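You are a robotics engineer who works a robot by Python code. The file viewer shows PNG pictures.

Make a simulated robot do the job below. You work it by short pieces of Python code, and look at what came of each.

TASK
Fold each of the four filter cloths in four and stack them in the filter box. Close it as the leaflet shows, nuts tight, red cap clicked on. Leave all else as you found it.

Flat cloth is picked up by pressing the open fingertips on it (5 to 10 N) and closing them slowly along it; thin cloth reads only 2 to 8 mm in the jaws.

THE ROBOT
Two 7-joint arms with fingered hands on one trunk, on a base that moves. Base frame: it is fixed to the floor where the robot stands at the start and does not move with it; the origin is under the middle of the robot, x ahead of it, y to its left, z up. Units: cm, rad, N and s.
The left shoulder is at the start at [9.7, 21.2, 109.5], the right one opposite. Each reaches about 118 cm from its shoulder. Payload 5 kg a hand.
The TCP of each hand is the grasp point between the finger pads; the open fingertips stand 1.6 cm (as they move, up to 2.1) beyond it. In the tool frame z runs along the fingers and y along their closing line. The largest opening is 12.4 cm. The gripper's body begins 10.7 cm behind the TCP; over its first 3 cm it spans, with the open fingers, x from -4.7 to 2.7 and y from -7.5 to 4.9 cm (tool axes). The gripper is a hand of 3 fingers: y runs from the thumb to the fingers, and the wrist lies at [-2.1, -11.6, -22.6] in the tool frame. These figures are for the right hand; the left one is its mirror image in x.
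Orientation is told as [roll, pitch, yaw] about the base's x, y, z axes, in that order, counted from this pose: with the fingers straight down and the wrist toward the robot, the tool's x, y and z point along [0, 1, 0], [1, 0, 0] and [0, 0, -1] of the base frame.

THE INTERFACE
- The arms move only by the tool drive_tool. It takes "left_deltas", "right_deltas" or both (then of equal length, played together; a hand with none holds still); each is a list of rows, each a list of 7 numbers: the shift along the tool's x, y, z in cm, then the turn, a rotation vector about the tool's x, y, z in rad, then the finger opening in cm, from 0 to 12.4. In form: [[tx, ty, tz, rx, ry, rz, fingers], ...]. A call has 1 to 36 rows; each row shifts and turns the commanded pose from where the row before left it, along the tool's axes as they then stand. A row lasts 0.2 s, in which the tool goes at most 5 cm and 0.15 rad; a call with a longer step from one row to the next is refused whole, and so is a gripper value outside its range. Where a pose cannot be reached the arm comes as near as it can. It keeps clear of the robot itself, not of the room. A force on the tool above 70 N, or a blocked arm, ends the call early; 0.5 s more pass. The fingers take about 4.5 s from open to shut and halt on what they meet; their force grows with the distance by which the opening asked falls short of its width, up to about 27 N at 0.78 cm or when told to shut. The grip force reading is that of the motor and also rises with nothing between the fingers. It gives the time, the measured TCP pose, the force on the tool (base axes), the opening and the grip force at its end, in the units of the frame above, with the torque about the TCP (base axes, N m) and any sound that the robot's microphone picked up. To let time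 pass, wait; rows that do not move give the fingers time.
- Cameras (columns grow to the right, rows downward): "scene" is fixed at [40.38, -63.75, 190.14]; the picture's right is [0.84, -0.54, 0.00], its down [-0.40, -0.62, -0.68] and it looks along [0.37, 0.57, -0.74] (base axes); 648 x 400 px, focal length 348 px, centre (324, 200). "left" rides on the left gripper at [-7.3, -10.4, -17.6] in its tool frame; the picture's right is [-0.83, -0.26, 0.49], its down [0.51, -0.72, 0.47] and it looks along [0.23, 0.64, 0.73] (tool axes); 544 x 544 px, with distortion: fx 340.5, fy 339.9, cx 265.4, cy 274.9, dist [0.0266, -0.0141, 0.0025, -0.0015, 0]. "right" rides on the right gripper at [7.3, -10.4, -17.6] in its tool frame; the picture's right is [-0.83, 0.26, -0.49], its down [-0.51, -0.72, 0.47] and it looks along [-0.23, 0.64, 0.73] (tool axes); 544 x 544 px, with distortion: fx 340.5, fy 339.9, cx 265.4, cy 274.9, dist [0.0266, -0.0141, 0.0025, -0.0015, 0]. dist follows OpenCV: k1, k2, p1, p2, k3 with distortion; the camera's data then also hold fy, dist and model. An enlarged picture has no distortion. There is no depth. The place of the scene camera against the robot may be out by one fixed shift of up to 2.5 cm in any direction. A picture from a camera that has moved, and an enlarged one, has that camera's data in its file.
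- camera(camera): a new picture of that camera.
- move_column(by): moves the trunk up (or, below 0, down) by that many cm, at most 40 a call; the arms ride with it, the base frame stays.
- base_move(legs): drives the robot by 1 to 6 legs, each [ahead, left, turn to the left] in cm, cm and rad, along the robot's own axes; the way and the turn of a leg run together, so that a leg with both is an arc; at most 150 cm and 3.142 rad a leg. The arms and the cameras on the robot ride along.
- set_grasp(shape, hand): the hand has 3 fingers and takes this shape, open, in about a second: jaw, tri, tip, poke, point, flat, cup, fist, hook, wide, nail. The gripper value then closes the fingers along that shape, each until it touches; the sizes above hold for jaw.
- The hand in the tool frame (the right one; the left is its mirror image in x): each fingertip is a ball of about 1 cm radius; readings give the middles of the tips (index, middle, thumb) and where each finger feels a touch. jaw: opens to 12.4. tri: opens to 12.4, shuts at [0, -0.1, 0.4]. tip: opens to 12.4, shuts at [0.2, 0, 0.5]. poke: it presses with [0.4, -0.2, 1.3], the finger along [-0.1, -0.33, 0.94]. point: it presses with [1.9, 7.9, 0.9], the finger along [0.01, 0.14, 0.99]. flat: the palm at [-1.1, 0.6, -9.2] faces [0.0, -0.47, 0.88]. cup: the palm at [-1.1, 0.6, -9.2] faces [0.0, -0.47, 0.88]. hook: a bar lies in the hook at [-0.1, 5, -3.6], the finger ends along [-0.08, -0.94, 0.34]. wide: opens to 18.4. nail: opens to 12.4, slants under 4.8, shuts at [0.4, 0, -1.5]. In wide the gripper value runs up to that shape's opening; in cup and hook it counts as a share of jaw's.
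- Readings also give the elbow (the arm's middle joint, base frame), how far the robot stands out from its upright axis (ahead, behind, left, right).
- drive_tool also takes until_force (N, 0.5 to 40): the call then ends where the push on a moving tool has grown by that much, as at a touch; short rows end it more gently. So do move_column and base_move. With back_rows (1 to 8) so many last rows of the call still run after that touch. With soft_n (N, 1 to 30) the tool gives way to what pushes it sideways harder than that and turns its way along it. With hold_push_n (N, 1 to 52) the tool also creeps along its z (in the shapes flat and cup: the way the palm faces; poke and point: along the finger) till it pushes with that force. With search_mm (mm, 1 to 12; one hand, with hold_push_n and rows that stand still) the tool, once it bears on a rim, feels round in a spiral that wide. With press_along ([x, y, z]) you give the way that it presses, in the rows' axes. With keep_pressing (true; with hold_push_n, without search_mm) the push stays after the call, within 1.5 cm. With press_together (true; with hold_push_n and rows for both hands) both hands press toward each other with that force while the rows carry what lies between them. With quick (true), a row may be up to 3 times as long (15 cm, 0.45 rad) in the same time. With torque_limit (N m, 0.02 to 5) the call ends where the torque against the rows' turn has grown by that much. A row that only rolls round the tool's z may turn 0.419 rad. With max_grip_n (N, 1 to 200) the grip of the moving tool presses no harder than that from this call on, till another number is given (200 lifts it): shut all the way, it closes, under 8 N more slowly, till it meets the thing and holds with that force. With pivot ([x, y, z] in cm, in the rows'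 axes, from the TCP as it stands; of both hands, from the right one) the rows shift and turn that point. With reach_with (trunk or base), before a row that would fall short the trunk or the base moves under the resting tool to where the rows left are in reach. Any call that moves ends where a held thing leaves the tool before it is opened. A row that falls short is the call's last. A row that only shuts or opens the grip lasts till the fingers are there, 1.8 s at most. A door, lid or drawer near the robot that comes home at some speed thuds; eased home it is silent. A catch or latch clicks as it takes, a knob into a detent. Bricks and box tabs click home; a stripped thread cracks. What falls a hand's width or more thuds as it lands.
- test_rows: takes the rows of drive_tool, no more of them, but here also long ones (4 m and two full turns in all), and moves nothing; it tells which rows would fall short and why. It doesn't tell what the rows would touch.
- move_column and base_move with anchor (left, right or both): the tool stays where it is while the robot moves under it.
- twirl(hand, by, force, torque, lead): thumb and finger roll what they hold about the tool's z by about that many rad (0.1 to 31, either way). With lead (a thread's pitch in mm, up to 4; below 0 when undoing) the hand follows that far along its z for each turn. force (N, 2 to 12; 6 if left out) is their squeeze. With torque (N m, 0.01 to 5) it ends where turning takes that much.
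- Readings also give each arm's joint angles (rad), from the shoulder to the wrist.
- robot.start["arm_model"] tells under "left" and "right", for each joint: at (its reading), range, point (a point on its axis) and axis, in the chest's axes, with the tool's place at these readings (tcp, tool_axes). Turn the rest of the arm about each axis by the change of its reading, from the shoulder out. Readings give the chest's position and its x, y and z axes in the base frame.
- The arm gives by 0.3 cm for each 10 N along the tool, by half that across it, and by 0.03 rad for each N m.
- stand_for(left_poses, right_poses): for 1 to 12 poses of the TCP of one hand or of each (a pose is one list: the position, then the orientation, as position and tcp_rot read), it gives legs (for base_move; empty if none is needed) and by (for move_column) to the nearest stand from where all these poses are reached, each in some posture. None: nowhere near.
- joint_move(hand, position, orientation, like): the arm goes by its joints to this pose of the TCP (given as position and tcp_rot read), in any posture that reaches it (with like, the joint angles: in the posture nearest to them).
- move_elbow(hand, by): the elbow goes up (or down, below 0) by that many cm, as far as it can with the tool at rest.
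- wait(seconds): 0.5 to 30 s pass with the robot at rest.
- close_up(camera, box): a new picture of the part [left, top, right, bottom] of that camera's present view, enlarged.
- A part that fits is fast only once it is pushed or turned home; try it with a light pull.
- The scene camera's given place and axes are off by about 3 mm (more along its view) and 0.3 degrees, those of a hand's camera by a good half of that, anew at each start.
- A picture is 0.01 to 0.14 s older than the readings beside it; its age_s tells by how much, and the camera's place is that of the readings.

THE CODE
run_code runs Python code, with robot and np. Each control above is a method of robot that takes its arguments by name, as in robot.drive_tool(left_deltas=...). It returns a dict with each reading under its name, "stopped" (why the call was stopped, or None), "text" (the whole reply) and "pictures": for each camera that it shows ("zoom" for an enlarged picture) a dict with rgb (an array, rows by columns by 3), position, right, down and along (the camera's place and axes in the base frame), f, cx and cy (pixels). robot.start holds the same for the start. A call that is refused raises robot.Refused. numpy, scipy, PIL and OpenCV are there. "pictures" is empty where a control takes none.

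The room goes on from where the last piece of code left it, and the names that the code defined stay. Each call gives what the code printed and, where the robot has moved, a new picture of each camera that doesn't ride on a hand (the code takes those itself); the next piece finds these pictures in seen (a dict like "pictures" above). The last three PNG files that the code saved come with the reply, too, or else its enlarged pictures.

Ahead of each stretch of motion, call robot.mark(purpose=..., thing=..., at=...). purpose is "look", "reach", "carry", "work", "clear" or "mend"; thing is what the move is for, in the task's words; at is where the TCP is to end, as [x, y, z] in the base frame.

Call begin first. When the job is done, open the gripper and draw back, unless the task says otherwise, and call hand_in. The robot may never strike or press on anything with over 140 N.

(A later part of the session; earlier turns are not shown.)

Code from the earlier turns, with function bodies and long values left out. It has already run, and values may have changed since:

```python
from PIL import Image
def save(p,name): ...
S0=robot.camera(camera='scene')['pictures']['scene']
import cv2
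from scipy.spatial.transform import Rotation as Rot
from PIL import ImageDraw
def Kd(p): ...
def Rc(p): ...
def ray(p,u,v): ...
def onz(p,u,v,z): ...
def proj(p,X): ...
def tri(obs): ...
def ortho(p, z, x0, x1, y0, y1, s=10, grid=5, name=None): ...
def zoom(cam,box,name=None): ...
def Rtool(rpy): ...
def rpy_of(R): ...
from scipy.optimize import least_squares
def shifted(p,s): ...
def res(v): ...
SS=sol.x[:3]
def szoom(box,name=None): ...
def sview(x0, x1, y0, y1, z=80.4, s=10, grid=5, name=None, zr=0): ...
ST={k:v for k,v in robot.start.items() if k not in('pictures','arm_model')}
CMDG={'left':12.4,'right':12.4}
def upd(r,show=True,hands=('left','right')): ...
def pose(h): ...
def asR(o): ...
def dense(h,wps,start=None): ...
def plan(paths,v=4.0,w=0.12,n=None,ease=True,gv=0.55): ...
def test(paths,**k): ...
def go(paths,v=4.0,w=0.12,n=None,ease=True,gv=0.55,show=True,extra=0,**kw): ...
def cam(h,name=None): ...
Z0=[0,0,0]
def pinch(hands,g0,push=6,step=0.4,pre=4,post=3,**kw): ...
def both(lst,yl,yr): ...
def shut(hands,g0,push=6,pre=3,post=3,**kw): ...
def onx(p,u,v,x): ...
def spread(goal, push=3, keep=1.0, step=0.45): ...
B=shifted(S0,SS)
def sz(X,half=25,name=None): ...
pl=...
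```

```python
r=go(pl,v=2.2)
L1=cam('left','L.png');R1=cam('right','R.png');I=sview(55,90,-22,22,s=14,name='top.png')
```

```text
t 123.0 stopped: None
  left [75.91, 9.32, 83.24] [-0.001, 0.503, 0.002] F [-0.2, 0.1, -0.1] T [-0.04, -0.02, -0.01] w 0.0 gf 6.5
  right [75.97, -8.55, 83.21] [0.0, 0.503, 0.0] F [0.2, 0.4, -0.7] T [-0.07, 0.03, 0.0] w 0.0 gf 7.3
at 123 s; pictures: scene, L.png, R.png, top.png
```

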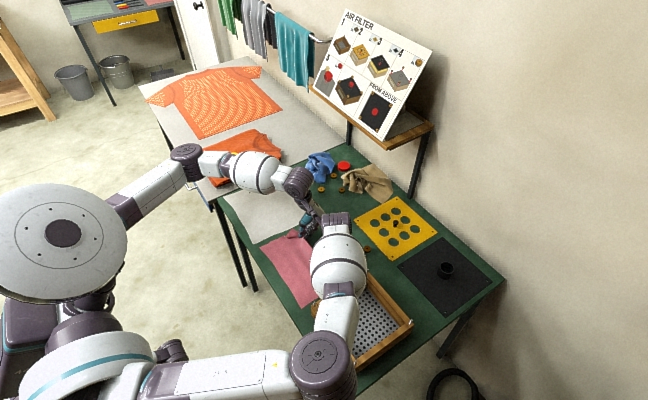

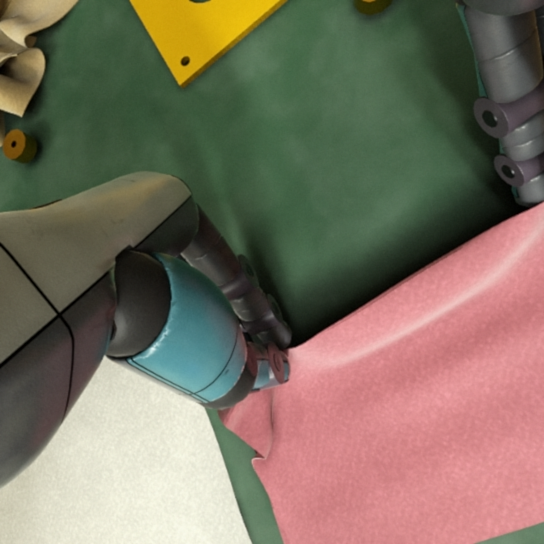

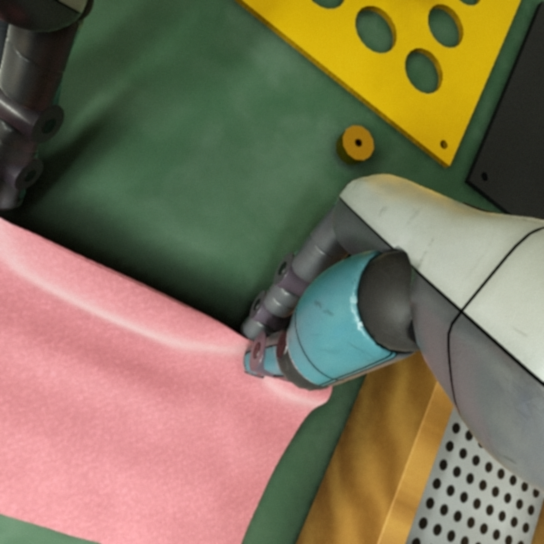

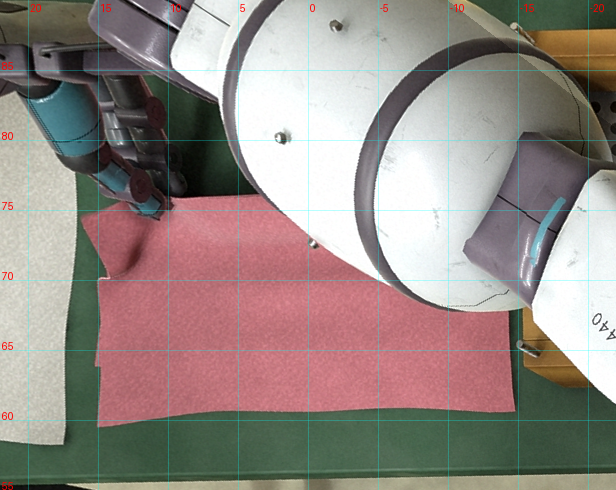

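```python
# outline of the shut left hand in its own y-z plane
P,R=pose('left'); p=sz(P+R@[0,0,-6],32)
yy,zz=np.meshgrid(np.arange(-12,12,.05),np.arange(-20,4,.05))
X=P+np.stack([np.zeros(yy.size),yy.ravel(),zz.ravel()],1)@R.T
q=proj(p,X).astype(np.float32); im=cv2.remap(p['rgb'],q[:,0].reshape(yy.shape),q[:,1].reshape(yy.shape),cv2.INTER_CUBIC)
I=Image.fromarray(im);D=ImageDraw.Draw(I,'RGBA')
for a in range(-12,13,2): D.line([((a+12)*20,0),((a+12)*20,480)],fill=(0,255,255,80));D.text(((a+12)*20,0),str(a),fill=(255,0,0,255))
for a in range(-20,5,2): D.line([(0,(a+20)*20),(480,(a+20)*20)],fill=(0,255,255,80));D.text((0,(a+20)*20),str(a),fill=(255,0,0,255))
I.save('hand.png')
Y90=[0,0,np.pi/2]
pl={'left':[([79,9.6,86.5],[0,0.45,0],3.2),([77,20,94],[0,0.2,0],5),([73,36,95],Z0,5.5)],
    'right':[([79,-8.6,86.5],[0,0.45,0],3.2),([75,-6,92],[0,0.2,0.6],5),([68.5,0.3,90],Y90,5)]}
CMDG.update(left=2.5,right=2.5)
t=test(pl,v=3)
```

```text
17 rows: every row is in reach
left fingertips at the last pose, as now bent (base frame): [[73.7, 35.3, 94.4], [73.5, 37.7, 94.6], [71.8, 36.1, 94.6]]
right fingertips at the last pose, as now bent (base frame): [[67.6, 1.1, 89.4], [70.0, 0.6, 89.4], [68.5, -0.6, 89.5]]
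at 123 s; pictures: scene, hand.png
```

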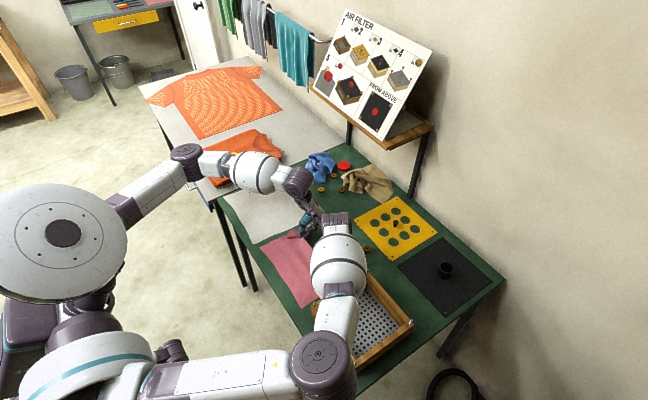

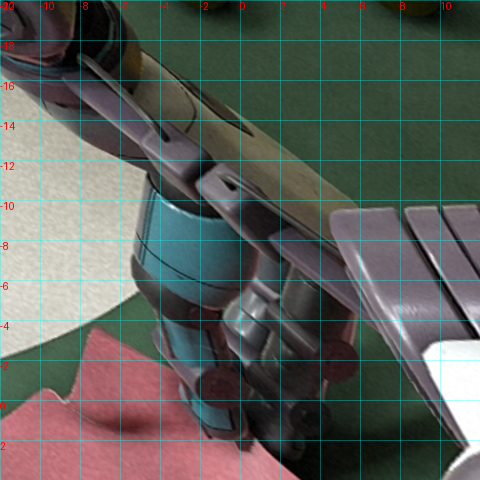

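```python
robot.mark(purpose='clear',thing='pink filter cloth',at=[79,-8.6,86.5])
CMDG.update(left=0,right=0)
r=go(both([(76.2,83.7,0.5,2.5)],9.4,-8.6),ease=False,extra=1,show=False)
robot.mark(purpose='reach',thing='pink filter cloth',at=[68.5,0.3,82])
r=go(pl,v=3)
L1=cam('left','L.png');R1=cam('right','R.png');I=sview(55,90,-22,22,s=14,name='top.png')
print(ST['right_joint angles'],ST['right_elbow'])
```

```text
t 128.4 stopped: None
  left [72.84, 35.94, 95.01] [-0.002, 0.002, 0.0] F [0.1, 0.4, -0.1] T [-0.07, 0.02, -0.05] w 5.47 gf 0.1
  right [68.55, 0.4, 90.05] [0.0, 0.0, 1.569] F [0.1, 0.1, -0.2] T [0.0, 0.01, 0.01] w 4.86 gf 0.1
[-0.871, 2.436, 1.541, 1.831, 1.943, -1.0, -0.538] [48.42, -49.52, 112.2]
at 128 s; pictures: scene, L.png, R.png, top.png
```

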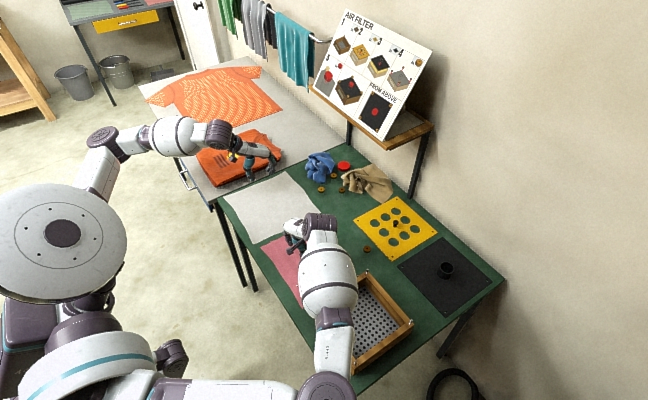

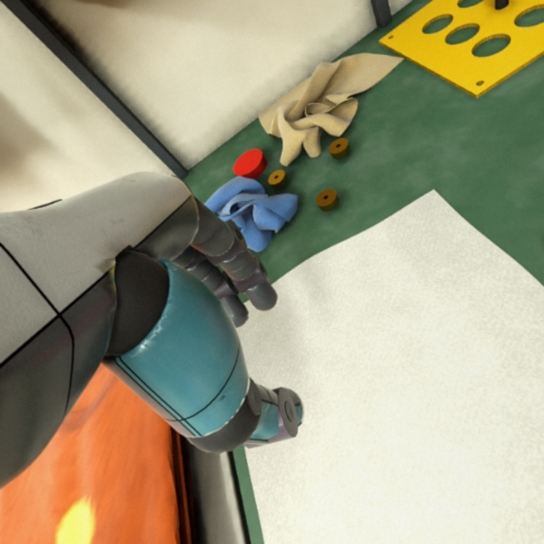

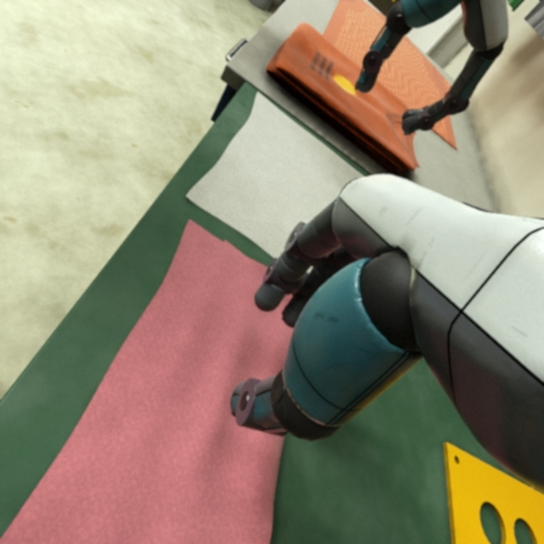

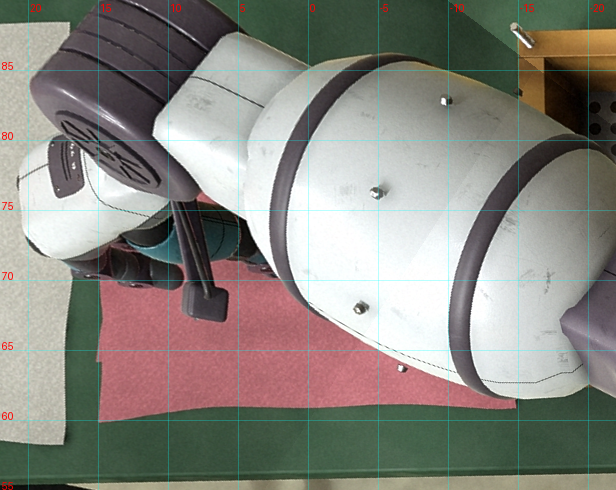

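```python
ortho(R1,80.6,55,90,-22,22,s=14,name='R.png')
```

```text
at 128 s; pictures: R.png
```

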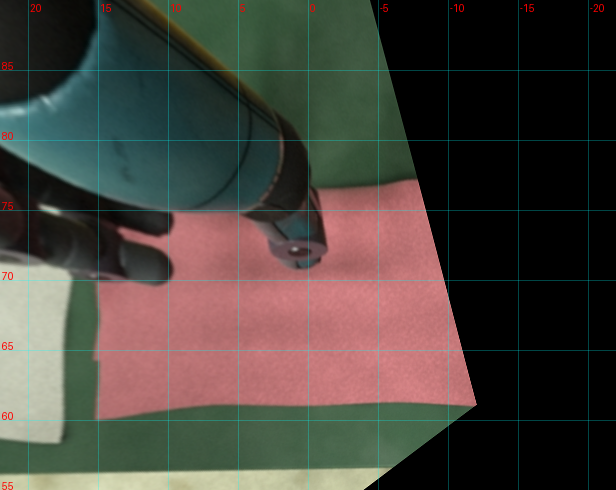

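```python
RP=Rtool(Y90)@Rot.from_rotvec([-0.02,0,0]).as_matrix()
print((RP@[0,-3.5,0.4])[2],(RP@[0,3.5,0.4])[2])
r=go({'right':[([69,0.3,85],RP,5.2),([69,0.3,81.85],RP,5.2)]},v=1.6)
r=shut(('right',),5.2,push=7,max_grip_n=7)
R1=cam('right','R.png')
```

```text
-0.4699153360932969 -0.32992466923996533
t 130.3 stopped: None
  right [69.01, 0.23, 81.85] [-0.005, -0.014, 1.569] F [0.1, -0.1, -0.5] T [0.04, 0.03, 0.02] w 5.05 gf 0.0
t 134.2 stopped: None
  right [68.97, 0.29, 81.6] [-0.002, -0.018, 1.569] F [-0.2, -0.5, 6.8] T [-0.02, -0.05, 0.02] w 0.0 gf 7.0
   | left_mean force: [-0.17, 0.09, -0.16]
   | right_mean force: [-0.24, -1.84, 6.69]
   tips [[0.8, 0.19, 0.48], [-1.61, 0.22, 0.5], [0.01, -0.98, 0.41]]
at 134 s; pictures: scene, R.png
```

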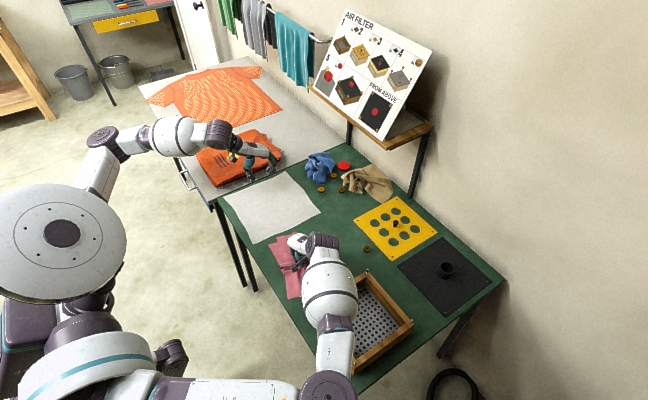

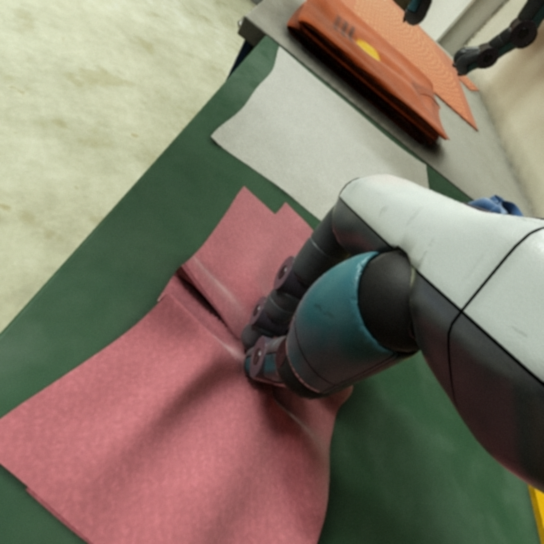

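```python
robot.mark(purpose='work',thing='pink filter cloth',at=[73.7,-9,99])
r=go({'right':[([69,0.3,87],Y90,0),([70,-1,94],Y90,0),([73.7,-9,99],Y90,0)]},v=1.8)
print(ST['right_fingertips'])
R1=cam('right','R.png');L1=cam('left','L.png');a=sz([72,-5,90],40,'top.png')
```

```text
t 137.6 stopped: None
  right [73.76, -9.0, 98.65] [0.002, 0.0, 1.569] F [-0.2, -0.1, -0.2] T [0.01, -0.03, -0.02] w 0.0 gf 7.0
[[0.74, 0.25, 0.47], [-1.67, 0.29, 0.51], [-0.1, -1.04, 0.38]]
at 138 s; pictures: scene, R.png, L.png, top.png
```

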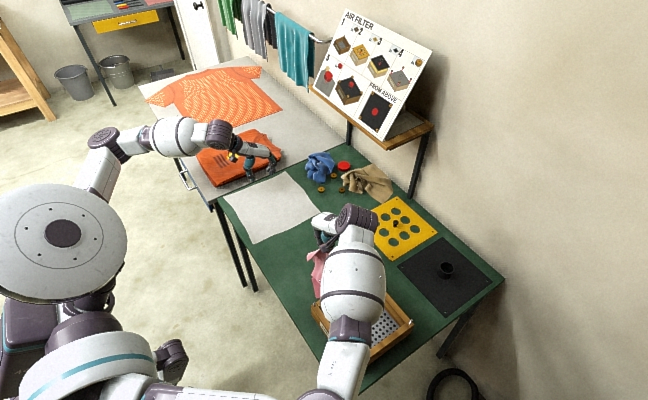

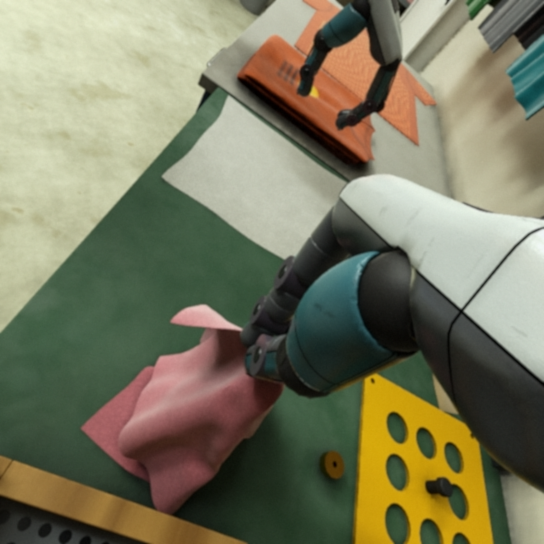

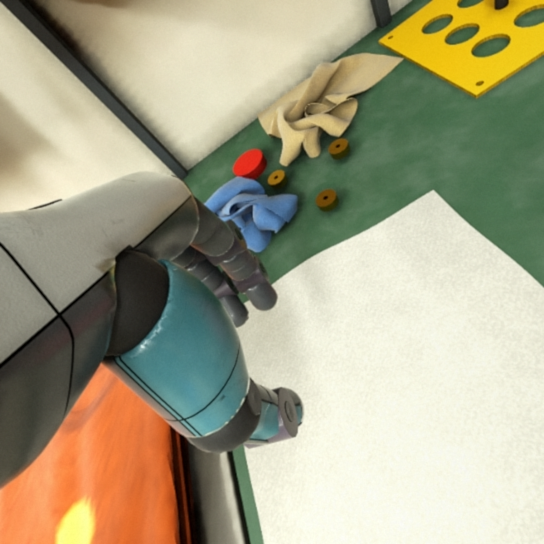

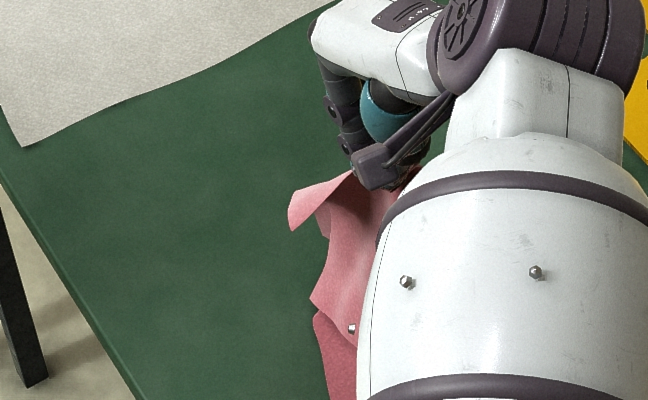

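```python
a=zoom('right',[60,280,320,540],'R.png')
b=szoom([285,225,375,315],'L.png')
print(onz(R1,82,428,80.4), onz(R1,145,368,80.4))
```

```text
[ 66.93255083 -13.8793419   80.4       ] [69.20623769 -7.01472004 80.4       ]
at 138 s; pictures: R.png, L.png
```

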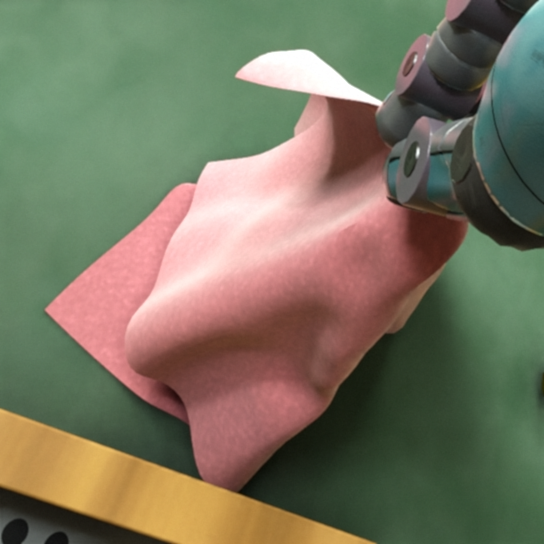

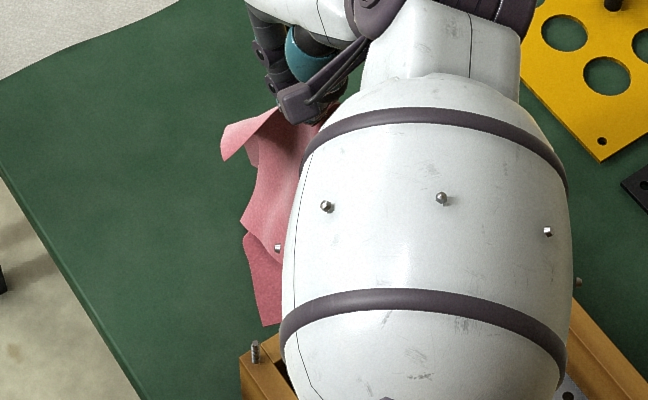

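```python
import time
robot.mark(purpose='mend',thing='pink filter cloth',at=[70,18,92])
pl={'right':[([72,-8,108],Y90,0),([70,-6,118],Y90,0)],'left':[([72,28,94.5],[-0.55,0,0],6),([70,18,92],[-1.1,0,0],6)]}
t=test(pl,v=3)
```

```text
11 rows: every row is in reach
left fingertips at the last pose, as now bent (base frame): [[73.7, 17.2, 92.5], [73.8, 18.3, 90.3], [66.3, 17.8, 91.8]]
right fingertips at the last pose, as now bent (base frame): [[69.2, -5.7, 117.5], [71.6, -5.7, 117.5], [70.1, -7.0, 117.6]]
at 138 s; pictures: scene
```

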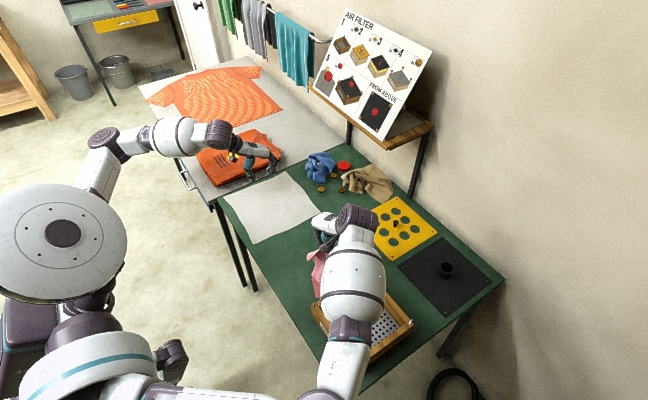

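```python
t0=time.time()
r=go(pl,v=3)
print(ST['left_elbow'],ST['left_joint angles'],ST['right_joint angles'],time.time()-t0)
R1=cam('right','R.png');L1=cam('left','L.png');a=sz([70,0,100],55,'top.png')
```

```text
t 140.8 stopped: None
  right [69.95, -5.99, 118.02] [0.002, 0.002, 1.576] F [-0.2, 0.4, -0.5] T [-0.04, -0.03, -0.01] w 0.0 gf 6.7
  left [70.06, 18.12, 91.98] [-1.096, 0.0, 0.004] F [0.0, 0.0, -0.1] T [0.01, 0.04, 0.0] w 5.93 gf 0.0
[23.78, 66.61, 103.52] [1.71, 1.316, -1.234, 2.084, 1.723, -0.335, 0.927] [-0.52, 2.442, 1.62, 1.581, 2.288, -1.354, -0.613] 6.2504706382751465
at 141 s; pictures: scene, R.png, L.png, top.png
```

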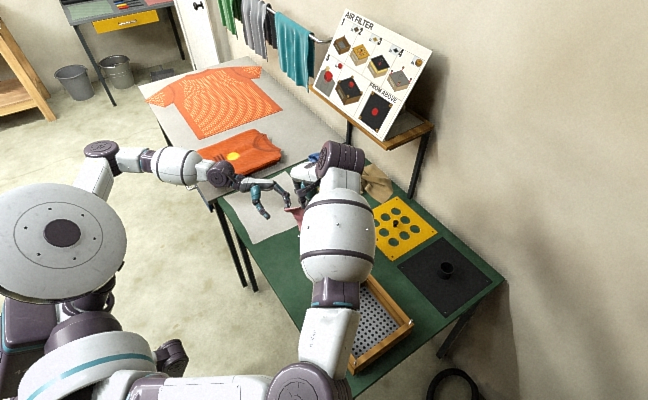

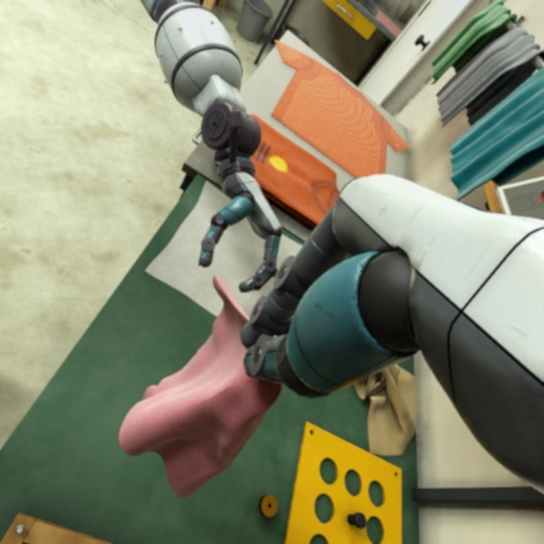

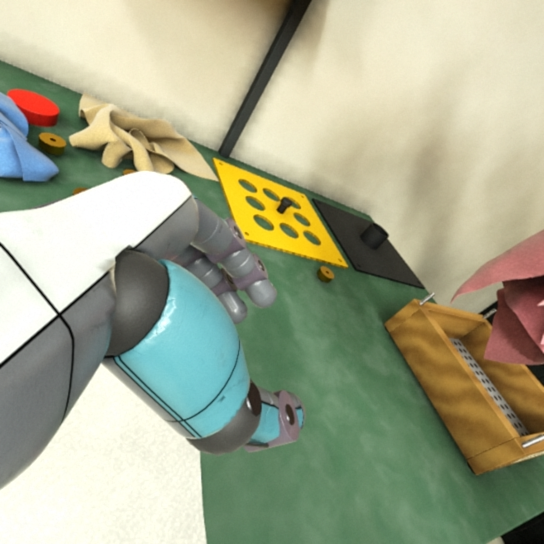

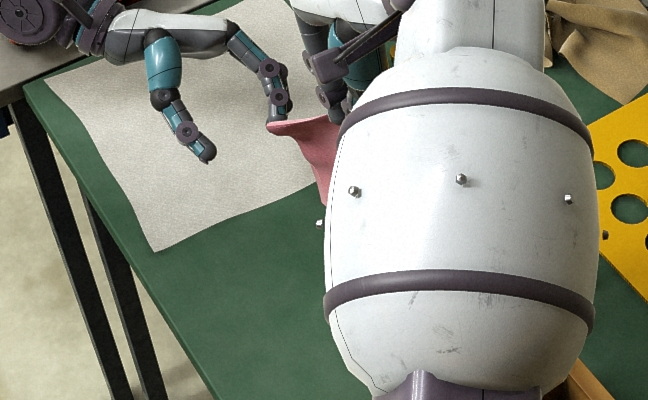

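```python
La=L1; za=zoom('left',[384,220,544,380],'L.png')
r=go({'left':[([64,9,92],[-1.2,0,0],6)]},v=2.5)
L1=cam('left','R.png'); zb=zoom('left',[300,120,544,364],'top.png')
```

```text
t 142.8 stopped: None
  left [64.03, 8.96, 92.05] [-1.197, -0.007, 0.0] F [0.4, 0.1, 0.1] T [0.04, 0.08, -0.08] w 5.93 gf 0.0
at 143 s; pictures: scene, L.png, R.png, top.png
```

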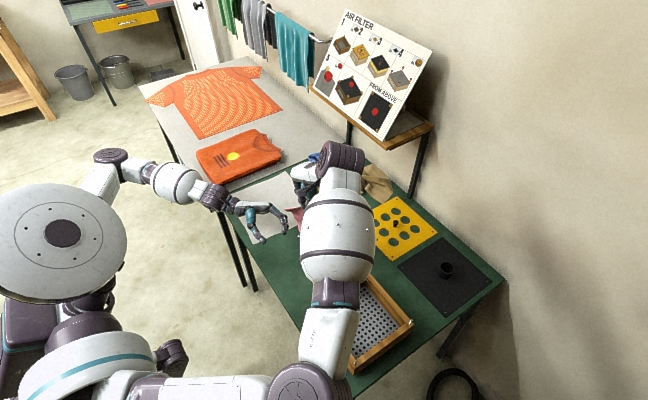

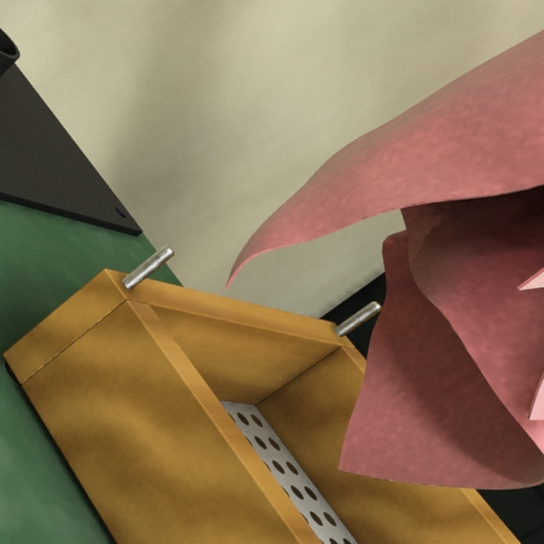

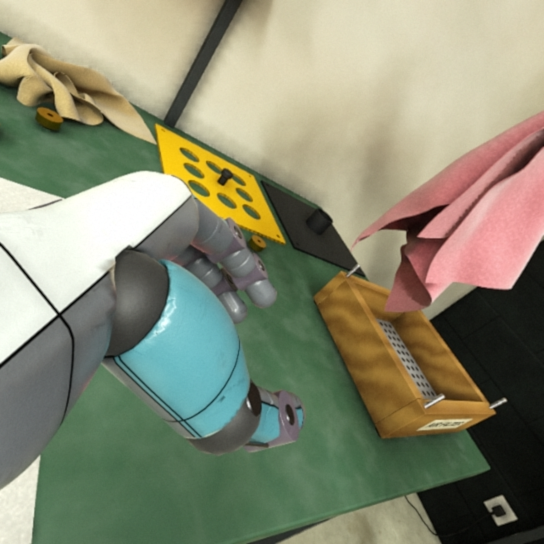

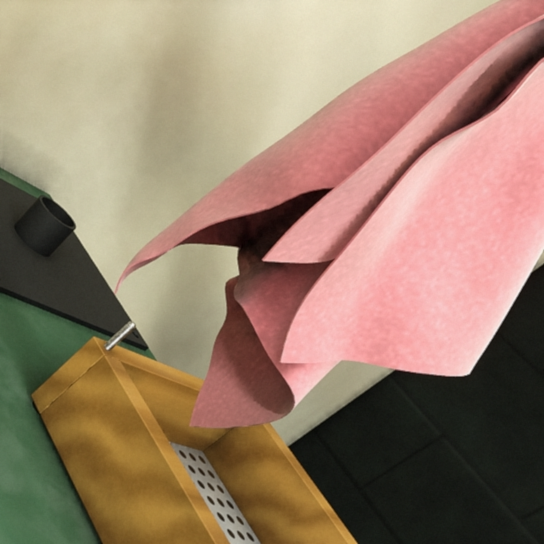

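```python
C={'A':[(za,226,290),(zb,115,294)],'B':[(za,339,470),(zb,190,426)],'C':[(za,517,289),(zb,262,260)],'D':[(za,528,420),(zb,281,362)],
'A_in':[(za,402,208),(zb,247,216)],'B_up':[(za,385,238),(zb,227,282)]}
for k,o in C.items(): X,e=tri(o);print(k,X.round(1),e)
print(ST['left_elbow'],ST['left_joint angles'])
```

```text
A [74.1 -2.5 95.7] [0.03, 0.03]
B [70.2 -8.4 93.2] [0.03, 0.03]
C [ 69.4  -0.8 101.4] [0.0, 0.0]
D [67.8 -4.5 99. ] [0.03, 0.03]
A_in [ 73.2  -3.3 101. ] [0.62, 0.62]
B_up [75.2 -9.1 98.3] [0.08, 0.08]
[25.19, 65.6, 100.21] [1.574, 1.255, -1.164, 2.278, 0.967, -0.283, 1.693]
at 143 s; pictures: none, as the robot has not moved
```

```python
pl={'right':[([70,-6,121],Z0,0)],'left':[([65.5,9,97.5],[-1.5,0,0],5.5)]}
t=test(pl,v=3)
r=go(pl,v=3,w=0.11)
r=upd(robot.wait(seconds=0.6),show=False)
La=cam('left','L.png'); za=zoom('left',[290,180,544,434],'R.png')
```

```text
15 rows: every row is in reach
left fingertips at the last pose, as now bent (base frame): [[69.4, 8.4, 98.2], [69.4, 8.6, 95.7], [61.5, 8.7, 97.4]]
right fingertips at the last pose, as now bent (base frame): [[70.3, -5.2, 120.4], [70.3, -7.6, 120.4], [69.0, -6.1, 120.5]]
t 146.5 stopped: None
  right [69.96, -6.08, 121.03] [-0.003, -0.007, -0.002] F [-0.1, 0.2, -0.4] T [-0.03, -0.03, -0.01] w 0.0 gf 7.5
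  left [65.43, 8.92, 97.34] [-1.503, 0.005, -0.006] F [0.1, -0.3, 0.0] T [0.02, 0.05, 0.0] w 5.55 gf 0.1
at 147 s; pictures: scene, L.png, R.png
```

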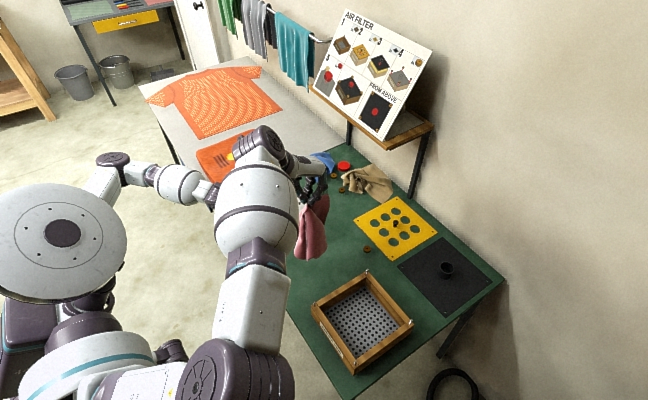

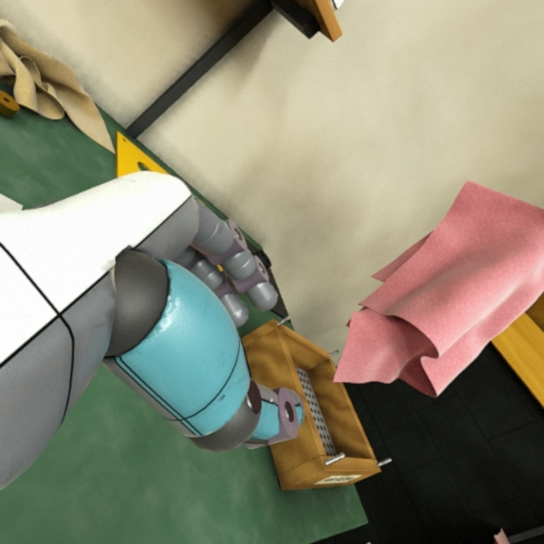

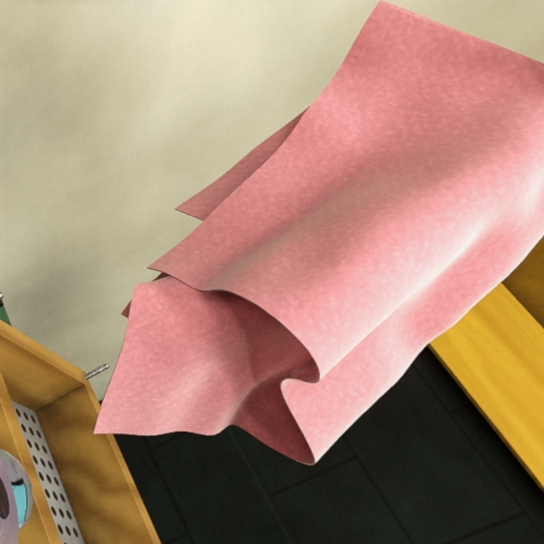

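```python
zs=sz([69,-6,103],28,'top.png')
o,d=ray(za,94,433)
for t_ in (30,33,36,39): X=o+d*t_; print(t_,X.round(1),proj(zs,X).round())
```

```text
30 [65.2 -0.9 97.6] [[201. 236.]]
33 [66.2 -3.6 96.7] [[251. 278.]]
36 [67.2 -6.3 95.9] [[302. 321.]]
39 [68.2 -9.  95.1] [[353. 364.]]
at 147 s; pictures: top.png
```

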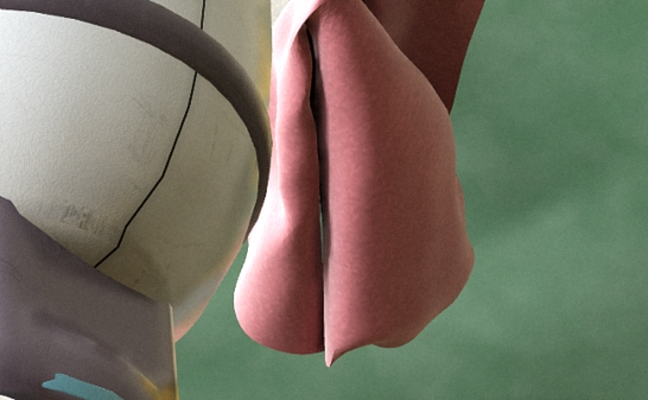

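```python
r=go({'left':[([67.2,2,97.5],[-1.5,0,0],5.5)]},v=2)
Lb=cam('left','L.png'); zb=zoom('left',[260,200,504,444],'R.png')
```

```text
t 149.0 stopped: None
  left [67.22, 2.04, 97.62] [-1.499, -0.005, 0.002] F [0.0, -0.2, -0.3] T [-0.02, 0.04, 0.02] w 5.55 gf 0.1
at 149 s; pictures: scene, L.png, R.png
```

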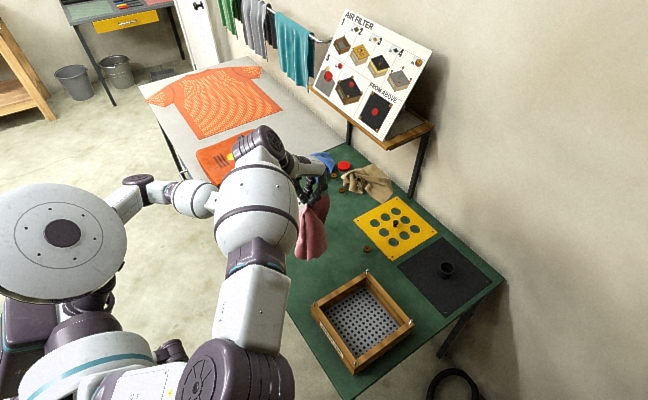

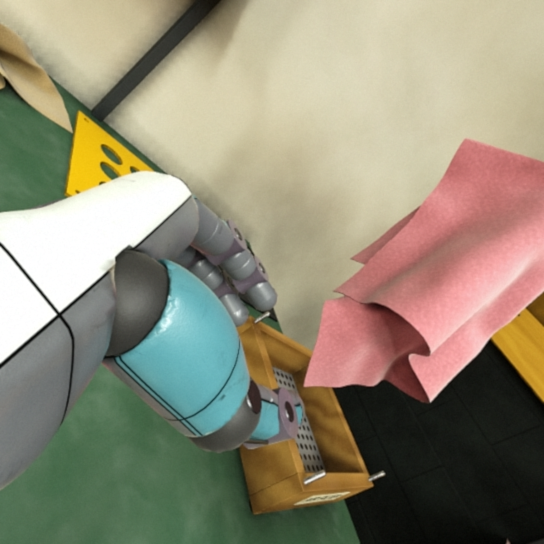

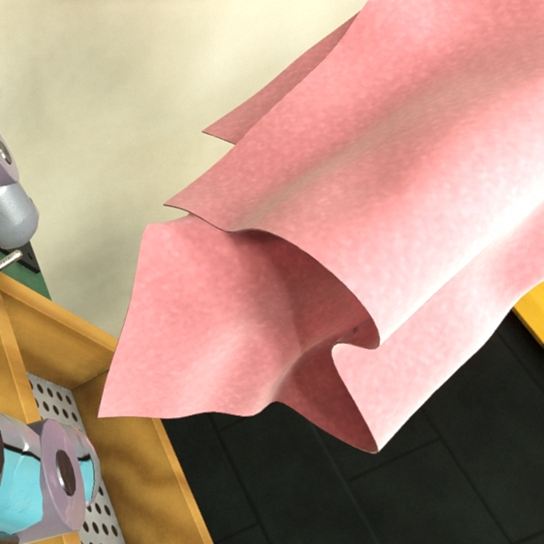

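```python
C={'B':[(za,94,433.5),(zb,98,417)],'e1':[(za,137,283),(zb,147,224)],'e2':[(za,232,425),(zb,275,402)],'e2b':[(za,313,464),(zb,376,453)],'D':[(za,147,267.5),(zb,163,205)],'C':[(za,174,209),(zb,201,131)]}
for k,o in C.items(): X,e=tri(o);print(k,X.round(1),e)
```

```text
B [66.8 -5.2 96.2] [0.03, 0.03]
e1 [ 70.3  -1.8 101.6] [0.02, 0.02]
e2 [ 65.6  -8.6 101.3] [0.08, 0.08]
e2b [ 62.9  -9.1 103.4] [0.06, 0.06]
D [ 71.3  -2.9 102.1] [0.0, 0.0]
C [ 73.7  -3.7 104.4] [0.03, 0.03]
at 149 s; pictures: none, as the robot has not moved
```

```python
robot.mark(purpose='reach',thing='pink filter cloth corner',at=[67.6,-5,98.3])
r=go({'left':[([67.6,-5.0,98.3],[-1.5,0,-0.25],4.5)]},v=1.5)
def close(h,n=2,**kw):
    r=robot.drive_tool(**{h+'_deltas':[[0,0,0,0,0,0,0]]*n},**kw);CMDG[h]=0;upd(r,hands=(h,));print('   tips',r[h+'_fingertips']);return r
r=close('left')
Lb=cam('left','L.png'); zb=zoom('left',[200,240,400,440],'R.png')
```

```text
t 151.0 stopped: None
  left [67.65, -5.02, 98.24] [-1.506, 0.0, -0.253] F [0.0, 0.1, -0.2] T [0.02, 0.06, -0.02] w 4.67 gf 0.0
t 154.3 stopped: None
  left [67.64, -5.0, 98.29] [-1.505, 0.0, -0.253] F [0.4, 0.0, 0.1] T [0.04, 0.04, -0.07] w 0.0 gf 7.1
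   | left_mean force: [0.04, -0.03, -0.14]
   | right_mean force: [-0.23, 0.0, -0.39]
   tips [[-0.89, 0.48, 0.6], [1.58, 0.28, 0.53], [-0.07, -1.17, 0.51]]
at 155 s; pictures: scene, L.png, R.png
```

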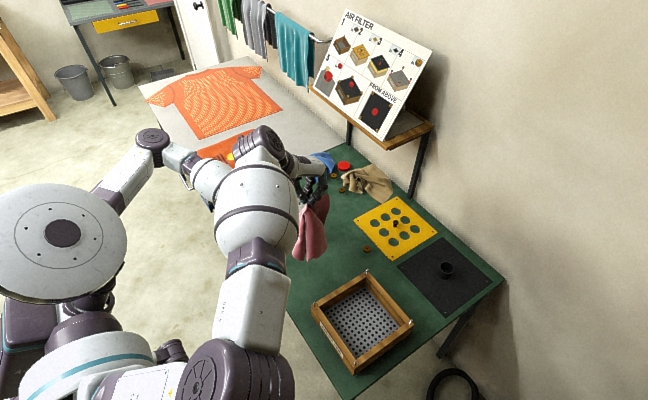

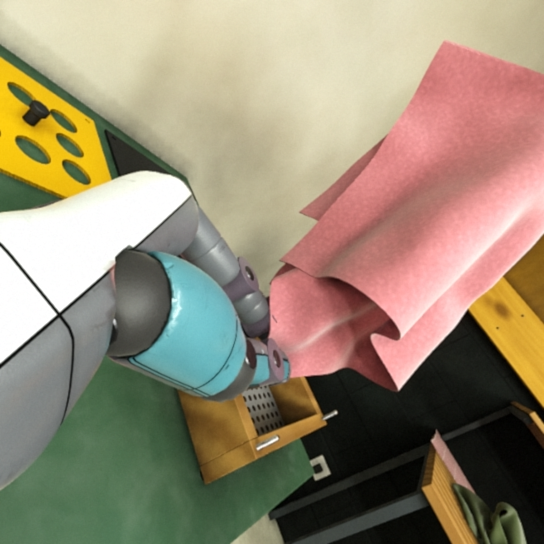

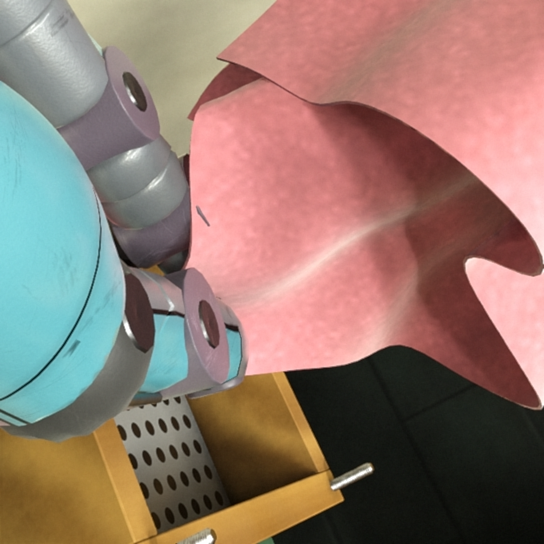

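```python
robot.mark(purpose='mend',thing='pink filter cloth',at=[68,13,116])
pl={'left':[([68,6,103],[-1.0,0,-0.1],0),([68,13,116],[-0.45,0,0],0)],'right':[([69.5,-8,116],Z0,0),([68,-6,108],[0.3,0,0],0)]}
t=test(pl,v=3)
r=go(pl,v=3)
r=upd(robot.drive_tool(right_deltas=[[0,0,0,0,0,0,3]]),hands=('right',));CMDG['right']=3
pl={'left':[([68,11,123],[-0.4,0,0],0),([68,6,128],[-0.35,0,0],0)],'right':[([66,-13,106],[0.7,0,0],5),([61,-17,100],[1.4,0,0],5.5)]}
t=test(pl,v=3)
```

```text
11 rows: every row is in reach
left fingertips at the last pose, as now bent (base frame): [[68.6, 11.9, 115.9], [68.3, 14.0, 115.0], [66.8, 12.7, 115.6]]
right fingertips at the last pose, as now bent (base frame): [[68.3, -5.0, 107.7], [68.3, -7.3, 107.0], [67.0, -5.9, 107.6]]
t 158.4 stopped: None
  left [67.88, 12.88, 116.05] [-0.447, 0.003, 0.0] F [-0.3, -0.1, -0.5] T [0.0, -0.03, 0.02] w 0.0 gf 7.5
  right [67.89, -5.86, 107.96] [0.302, 0.005, 0.0] F [0.4, -0.2, -0.4] T [0.08, 0.01, 0.06] w 0.0 gf 7.0
t 159.8 stopped: None
  right [67.9, -5.87, 107.99] [0.302, 0.005, 0.0] F [0.4, -0.3, -0.5] T [0.07, 0.03, 0.06] w 2.77 gf 0.0
   | left_mean force: [-0.01, -0.11, -0.37]
   | right_mean force: [0.41, -0.2, -0.52]
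11 rows: every row is in reach
left fingertips at the last pose, as now bent (base frame): [[68.7, 5.1, 127.7], [68.4, 7.3, 127.0], [66.9, 5.8, 127.5]]
right fingertips at the last pose, as now bent (base frame): [[63.5, -16.4, 100.7], [63.6, -16.8, 98.3], [58.5, -16.6, 99.9]]
at 160 s; pictures: scene
```

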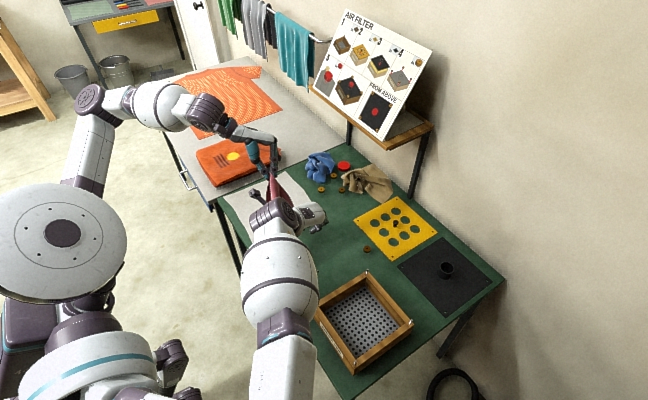

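```python
r=go(pl,v=3)
r=upd(robot.wait(seconds=0.8),show=False)
Ra=cam('right','R.png');La=cam('left','L.png');zs=sz([68,6,105],45,'top.png')
print(ST['right_elbow'],ST['right_joint angles'],ST['left_joint angles'])
```

```text
t 165.2 stopped: None
  left [68.02, 5.95, 128.04] [-0.349, 0.004, 0.002] F [-0.4, 0.0, -0.4] T [0.01, -0.04, 0.02] w 0.0 gf 6.9
  right [61.05, -17.0, 100.08] [1.393, 0.004, -0.005] F [1.2, -1.1, -0.9] T [0.15, -0.05, 0.26] w 5.32 gf 0.0
[16.6, -68.59, 108.21] [-1.136, 1.642, 1.573, 2.299, 2.864, -0.106, 0.024] [2.67, 0.766, -1.286, 1.852, 1.609, -1.508, 1.281]
at 167 s; pictures: scene, R.png, L.png, top.png
```

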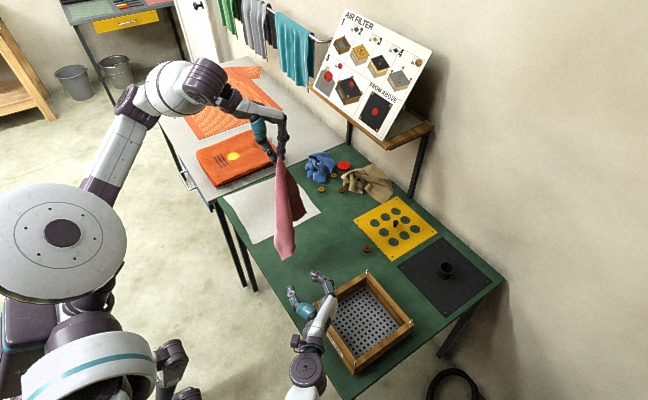

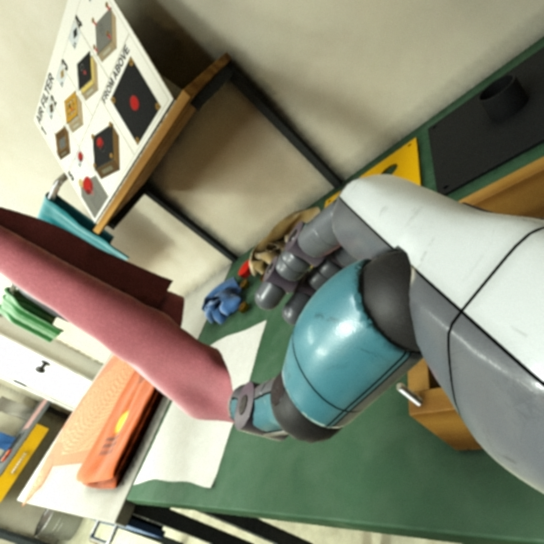

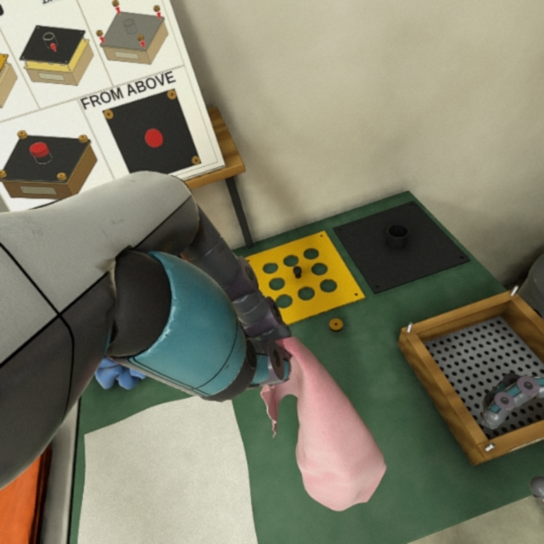

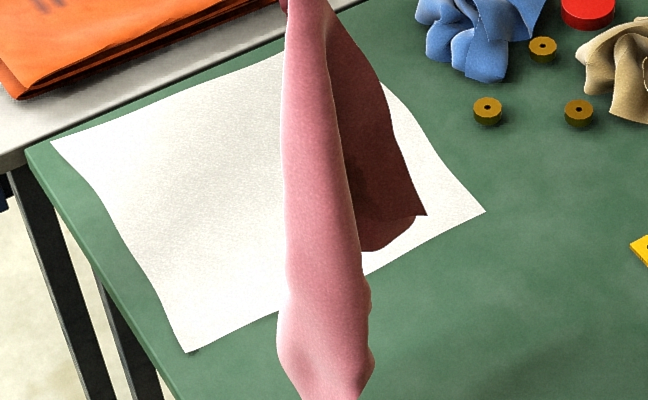

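```python
za=zoom('right',[60,210,260,440],'R.png'); zl=zoom('left',[220,310,430,520],'L.png'); zs=sz([68,6,106],60,'top.png')
AM=robot.start['arm_model']
def fk(h,q,chest=None):
    m=AM[h];R=np.eye(3);t=np.zeros(3);pts=[]
    for i in range(7):
        a=np.array(m['axis'][i]);a=a/np.linalg.norm(a);p=np.array(m['point'][i])
        pts.append(R@p+t)
        Ri=Rot.from_rotvec(a*(q[i]-m['at'][i])).as_matrix()
        t=t+R@(p-Ri@p);R=R@Ri
    cp,ca=chest if chest else (np.array(ST['chest position']),np.array(ST['chest axes']).T)
    P=cp+ca@(R@np.array(m['tcp'])+t);Rt=ca@R@np.array(m['tool_axes']).T
    return P,Rt,np.array([cp+ca@p for p in pts])
for h in('left','right'):
    P,R,pts_=fk(h,ST[h+'_joint angles']);print(P.round(1),rpy_of(R).round(3),pts_[3].round(1))
def ik(h,P,R,q0,wq=0.3,chest=None):
    lo,hi=np.array(AM[h]['range']).T
    def f(q):
        p,r,_=fk(h,q,chest);return np.r_[(p-P),30*Rot.from_matrix(r@R.T).as_rotvec(),wq*(q-q0)]
    s=least_squares(f,np.clip(q0,lo+.01,hi-.01),bounds=(lo,hi));return s.x,np.linalg.norm(s.fun[:6])
```

```text
[ 68.   6. 128.] [-0.35   0.003 -0.   ] [ 42.   51.9 127.3]
[ 61.  -16.9 100.1] [ 1.393  0.004 -0.004] [ 16.6 -68.6 108.2]
at 168 s; pictures: R.png, L.png, top.png
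```

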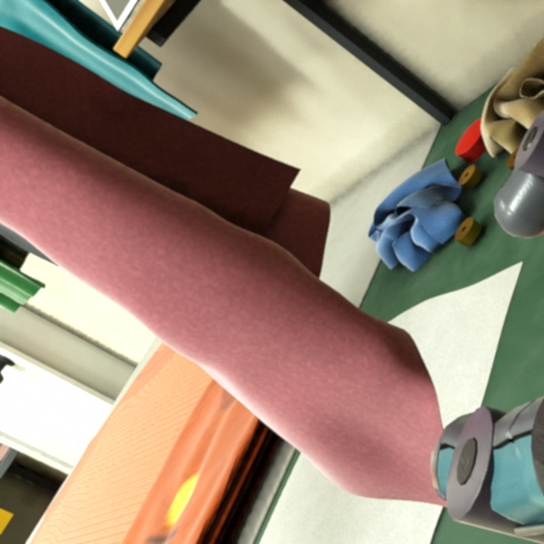

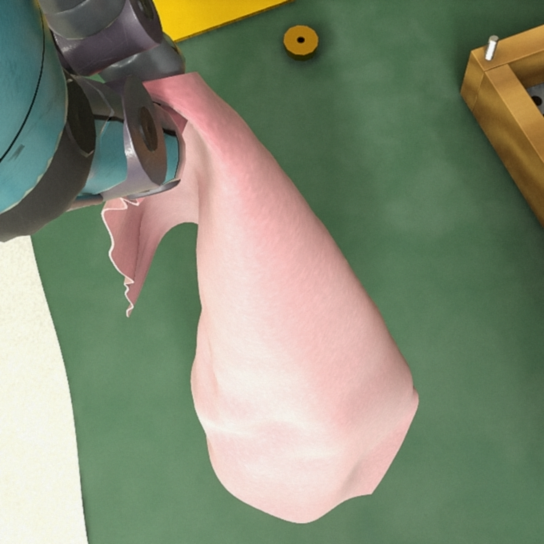

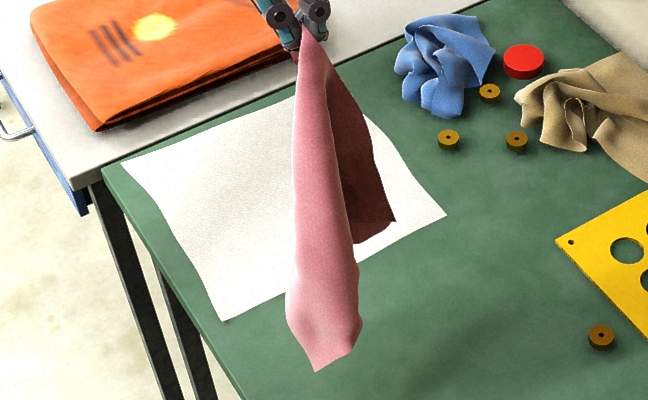

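```python
X,e=tri([(za,300,170),(zs,396,221)]);print('side',X.round(1),e,proj(zl,X).round())
o,d=ray(zl,128,316)
for z in (104,101,99,97): X=o+d*(z-o[2])/d[2];print('left ray',X.round(1),proj(zs,X).round(),proj(za,X).round())
o,d=ray(zs,315,372)
for z in (100,97,94,91,88): X=o+d*(z-o[2])/d[2];print('low ray',X.round(1),proj(zl,X).round(),proj(za,X).round())
```

```text
side [ 73.5   2.2 103.5] [0.1, 0.1] [[251. 204.]]
left ray [ 70.2   9.4 104. ] [[331. 184.]] [[205. 260.]]
left ray [ 71.1   9.7 101. ] [[340. 199.]] [[257. 277.]]
left ray [71.7  9.9 99. ] [[345. 208.]] [[290. 288.]]
left ray [72.2 10.1 97. ] [[351. 218.]] [[321. 298.]]
low ray [ 59.5  -6.5 100. ] [[566. 473.]] [[322. 441.]]
low ray [60.2 -4.7 97. ] [[506. 478.]] [[372. 467.]]
low ray [60.9 -2.8 94. ] [[452. 482.]] [[414. 488.]]
low ray [61.6 -0.9 91. ] [[405. 486.]] [[449. 506.]]
low ray [62.3  0.9 88. ] [[363. 489.]] [[479. 522.]]
at 168 s; pictures: none, as the robot has not moved
```

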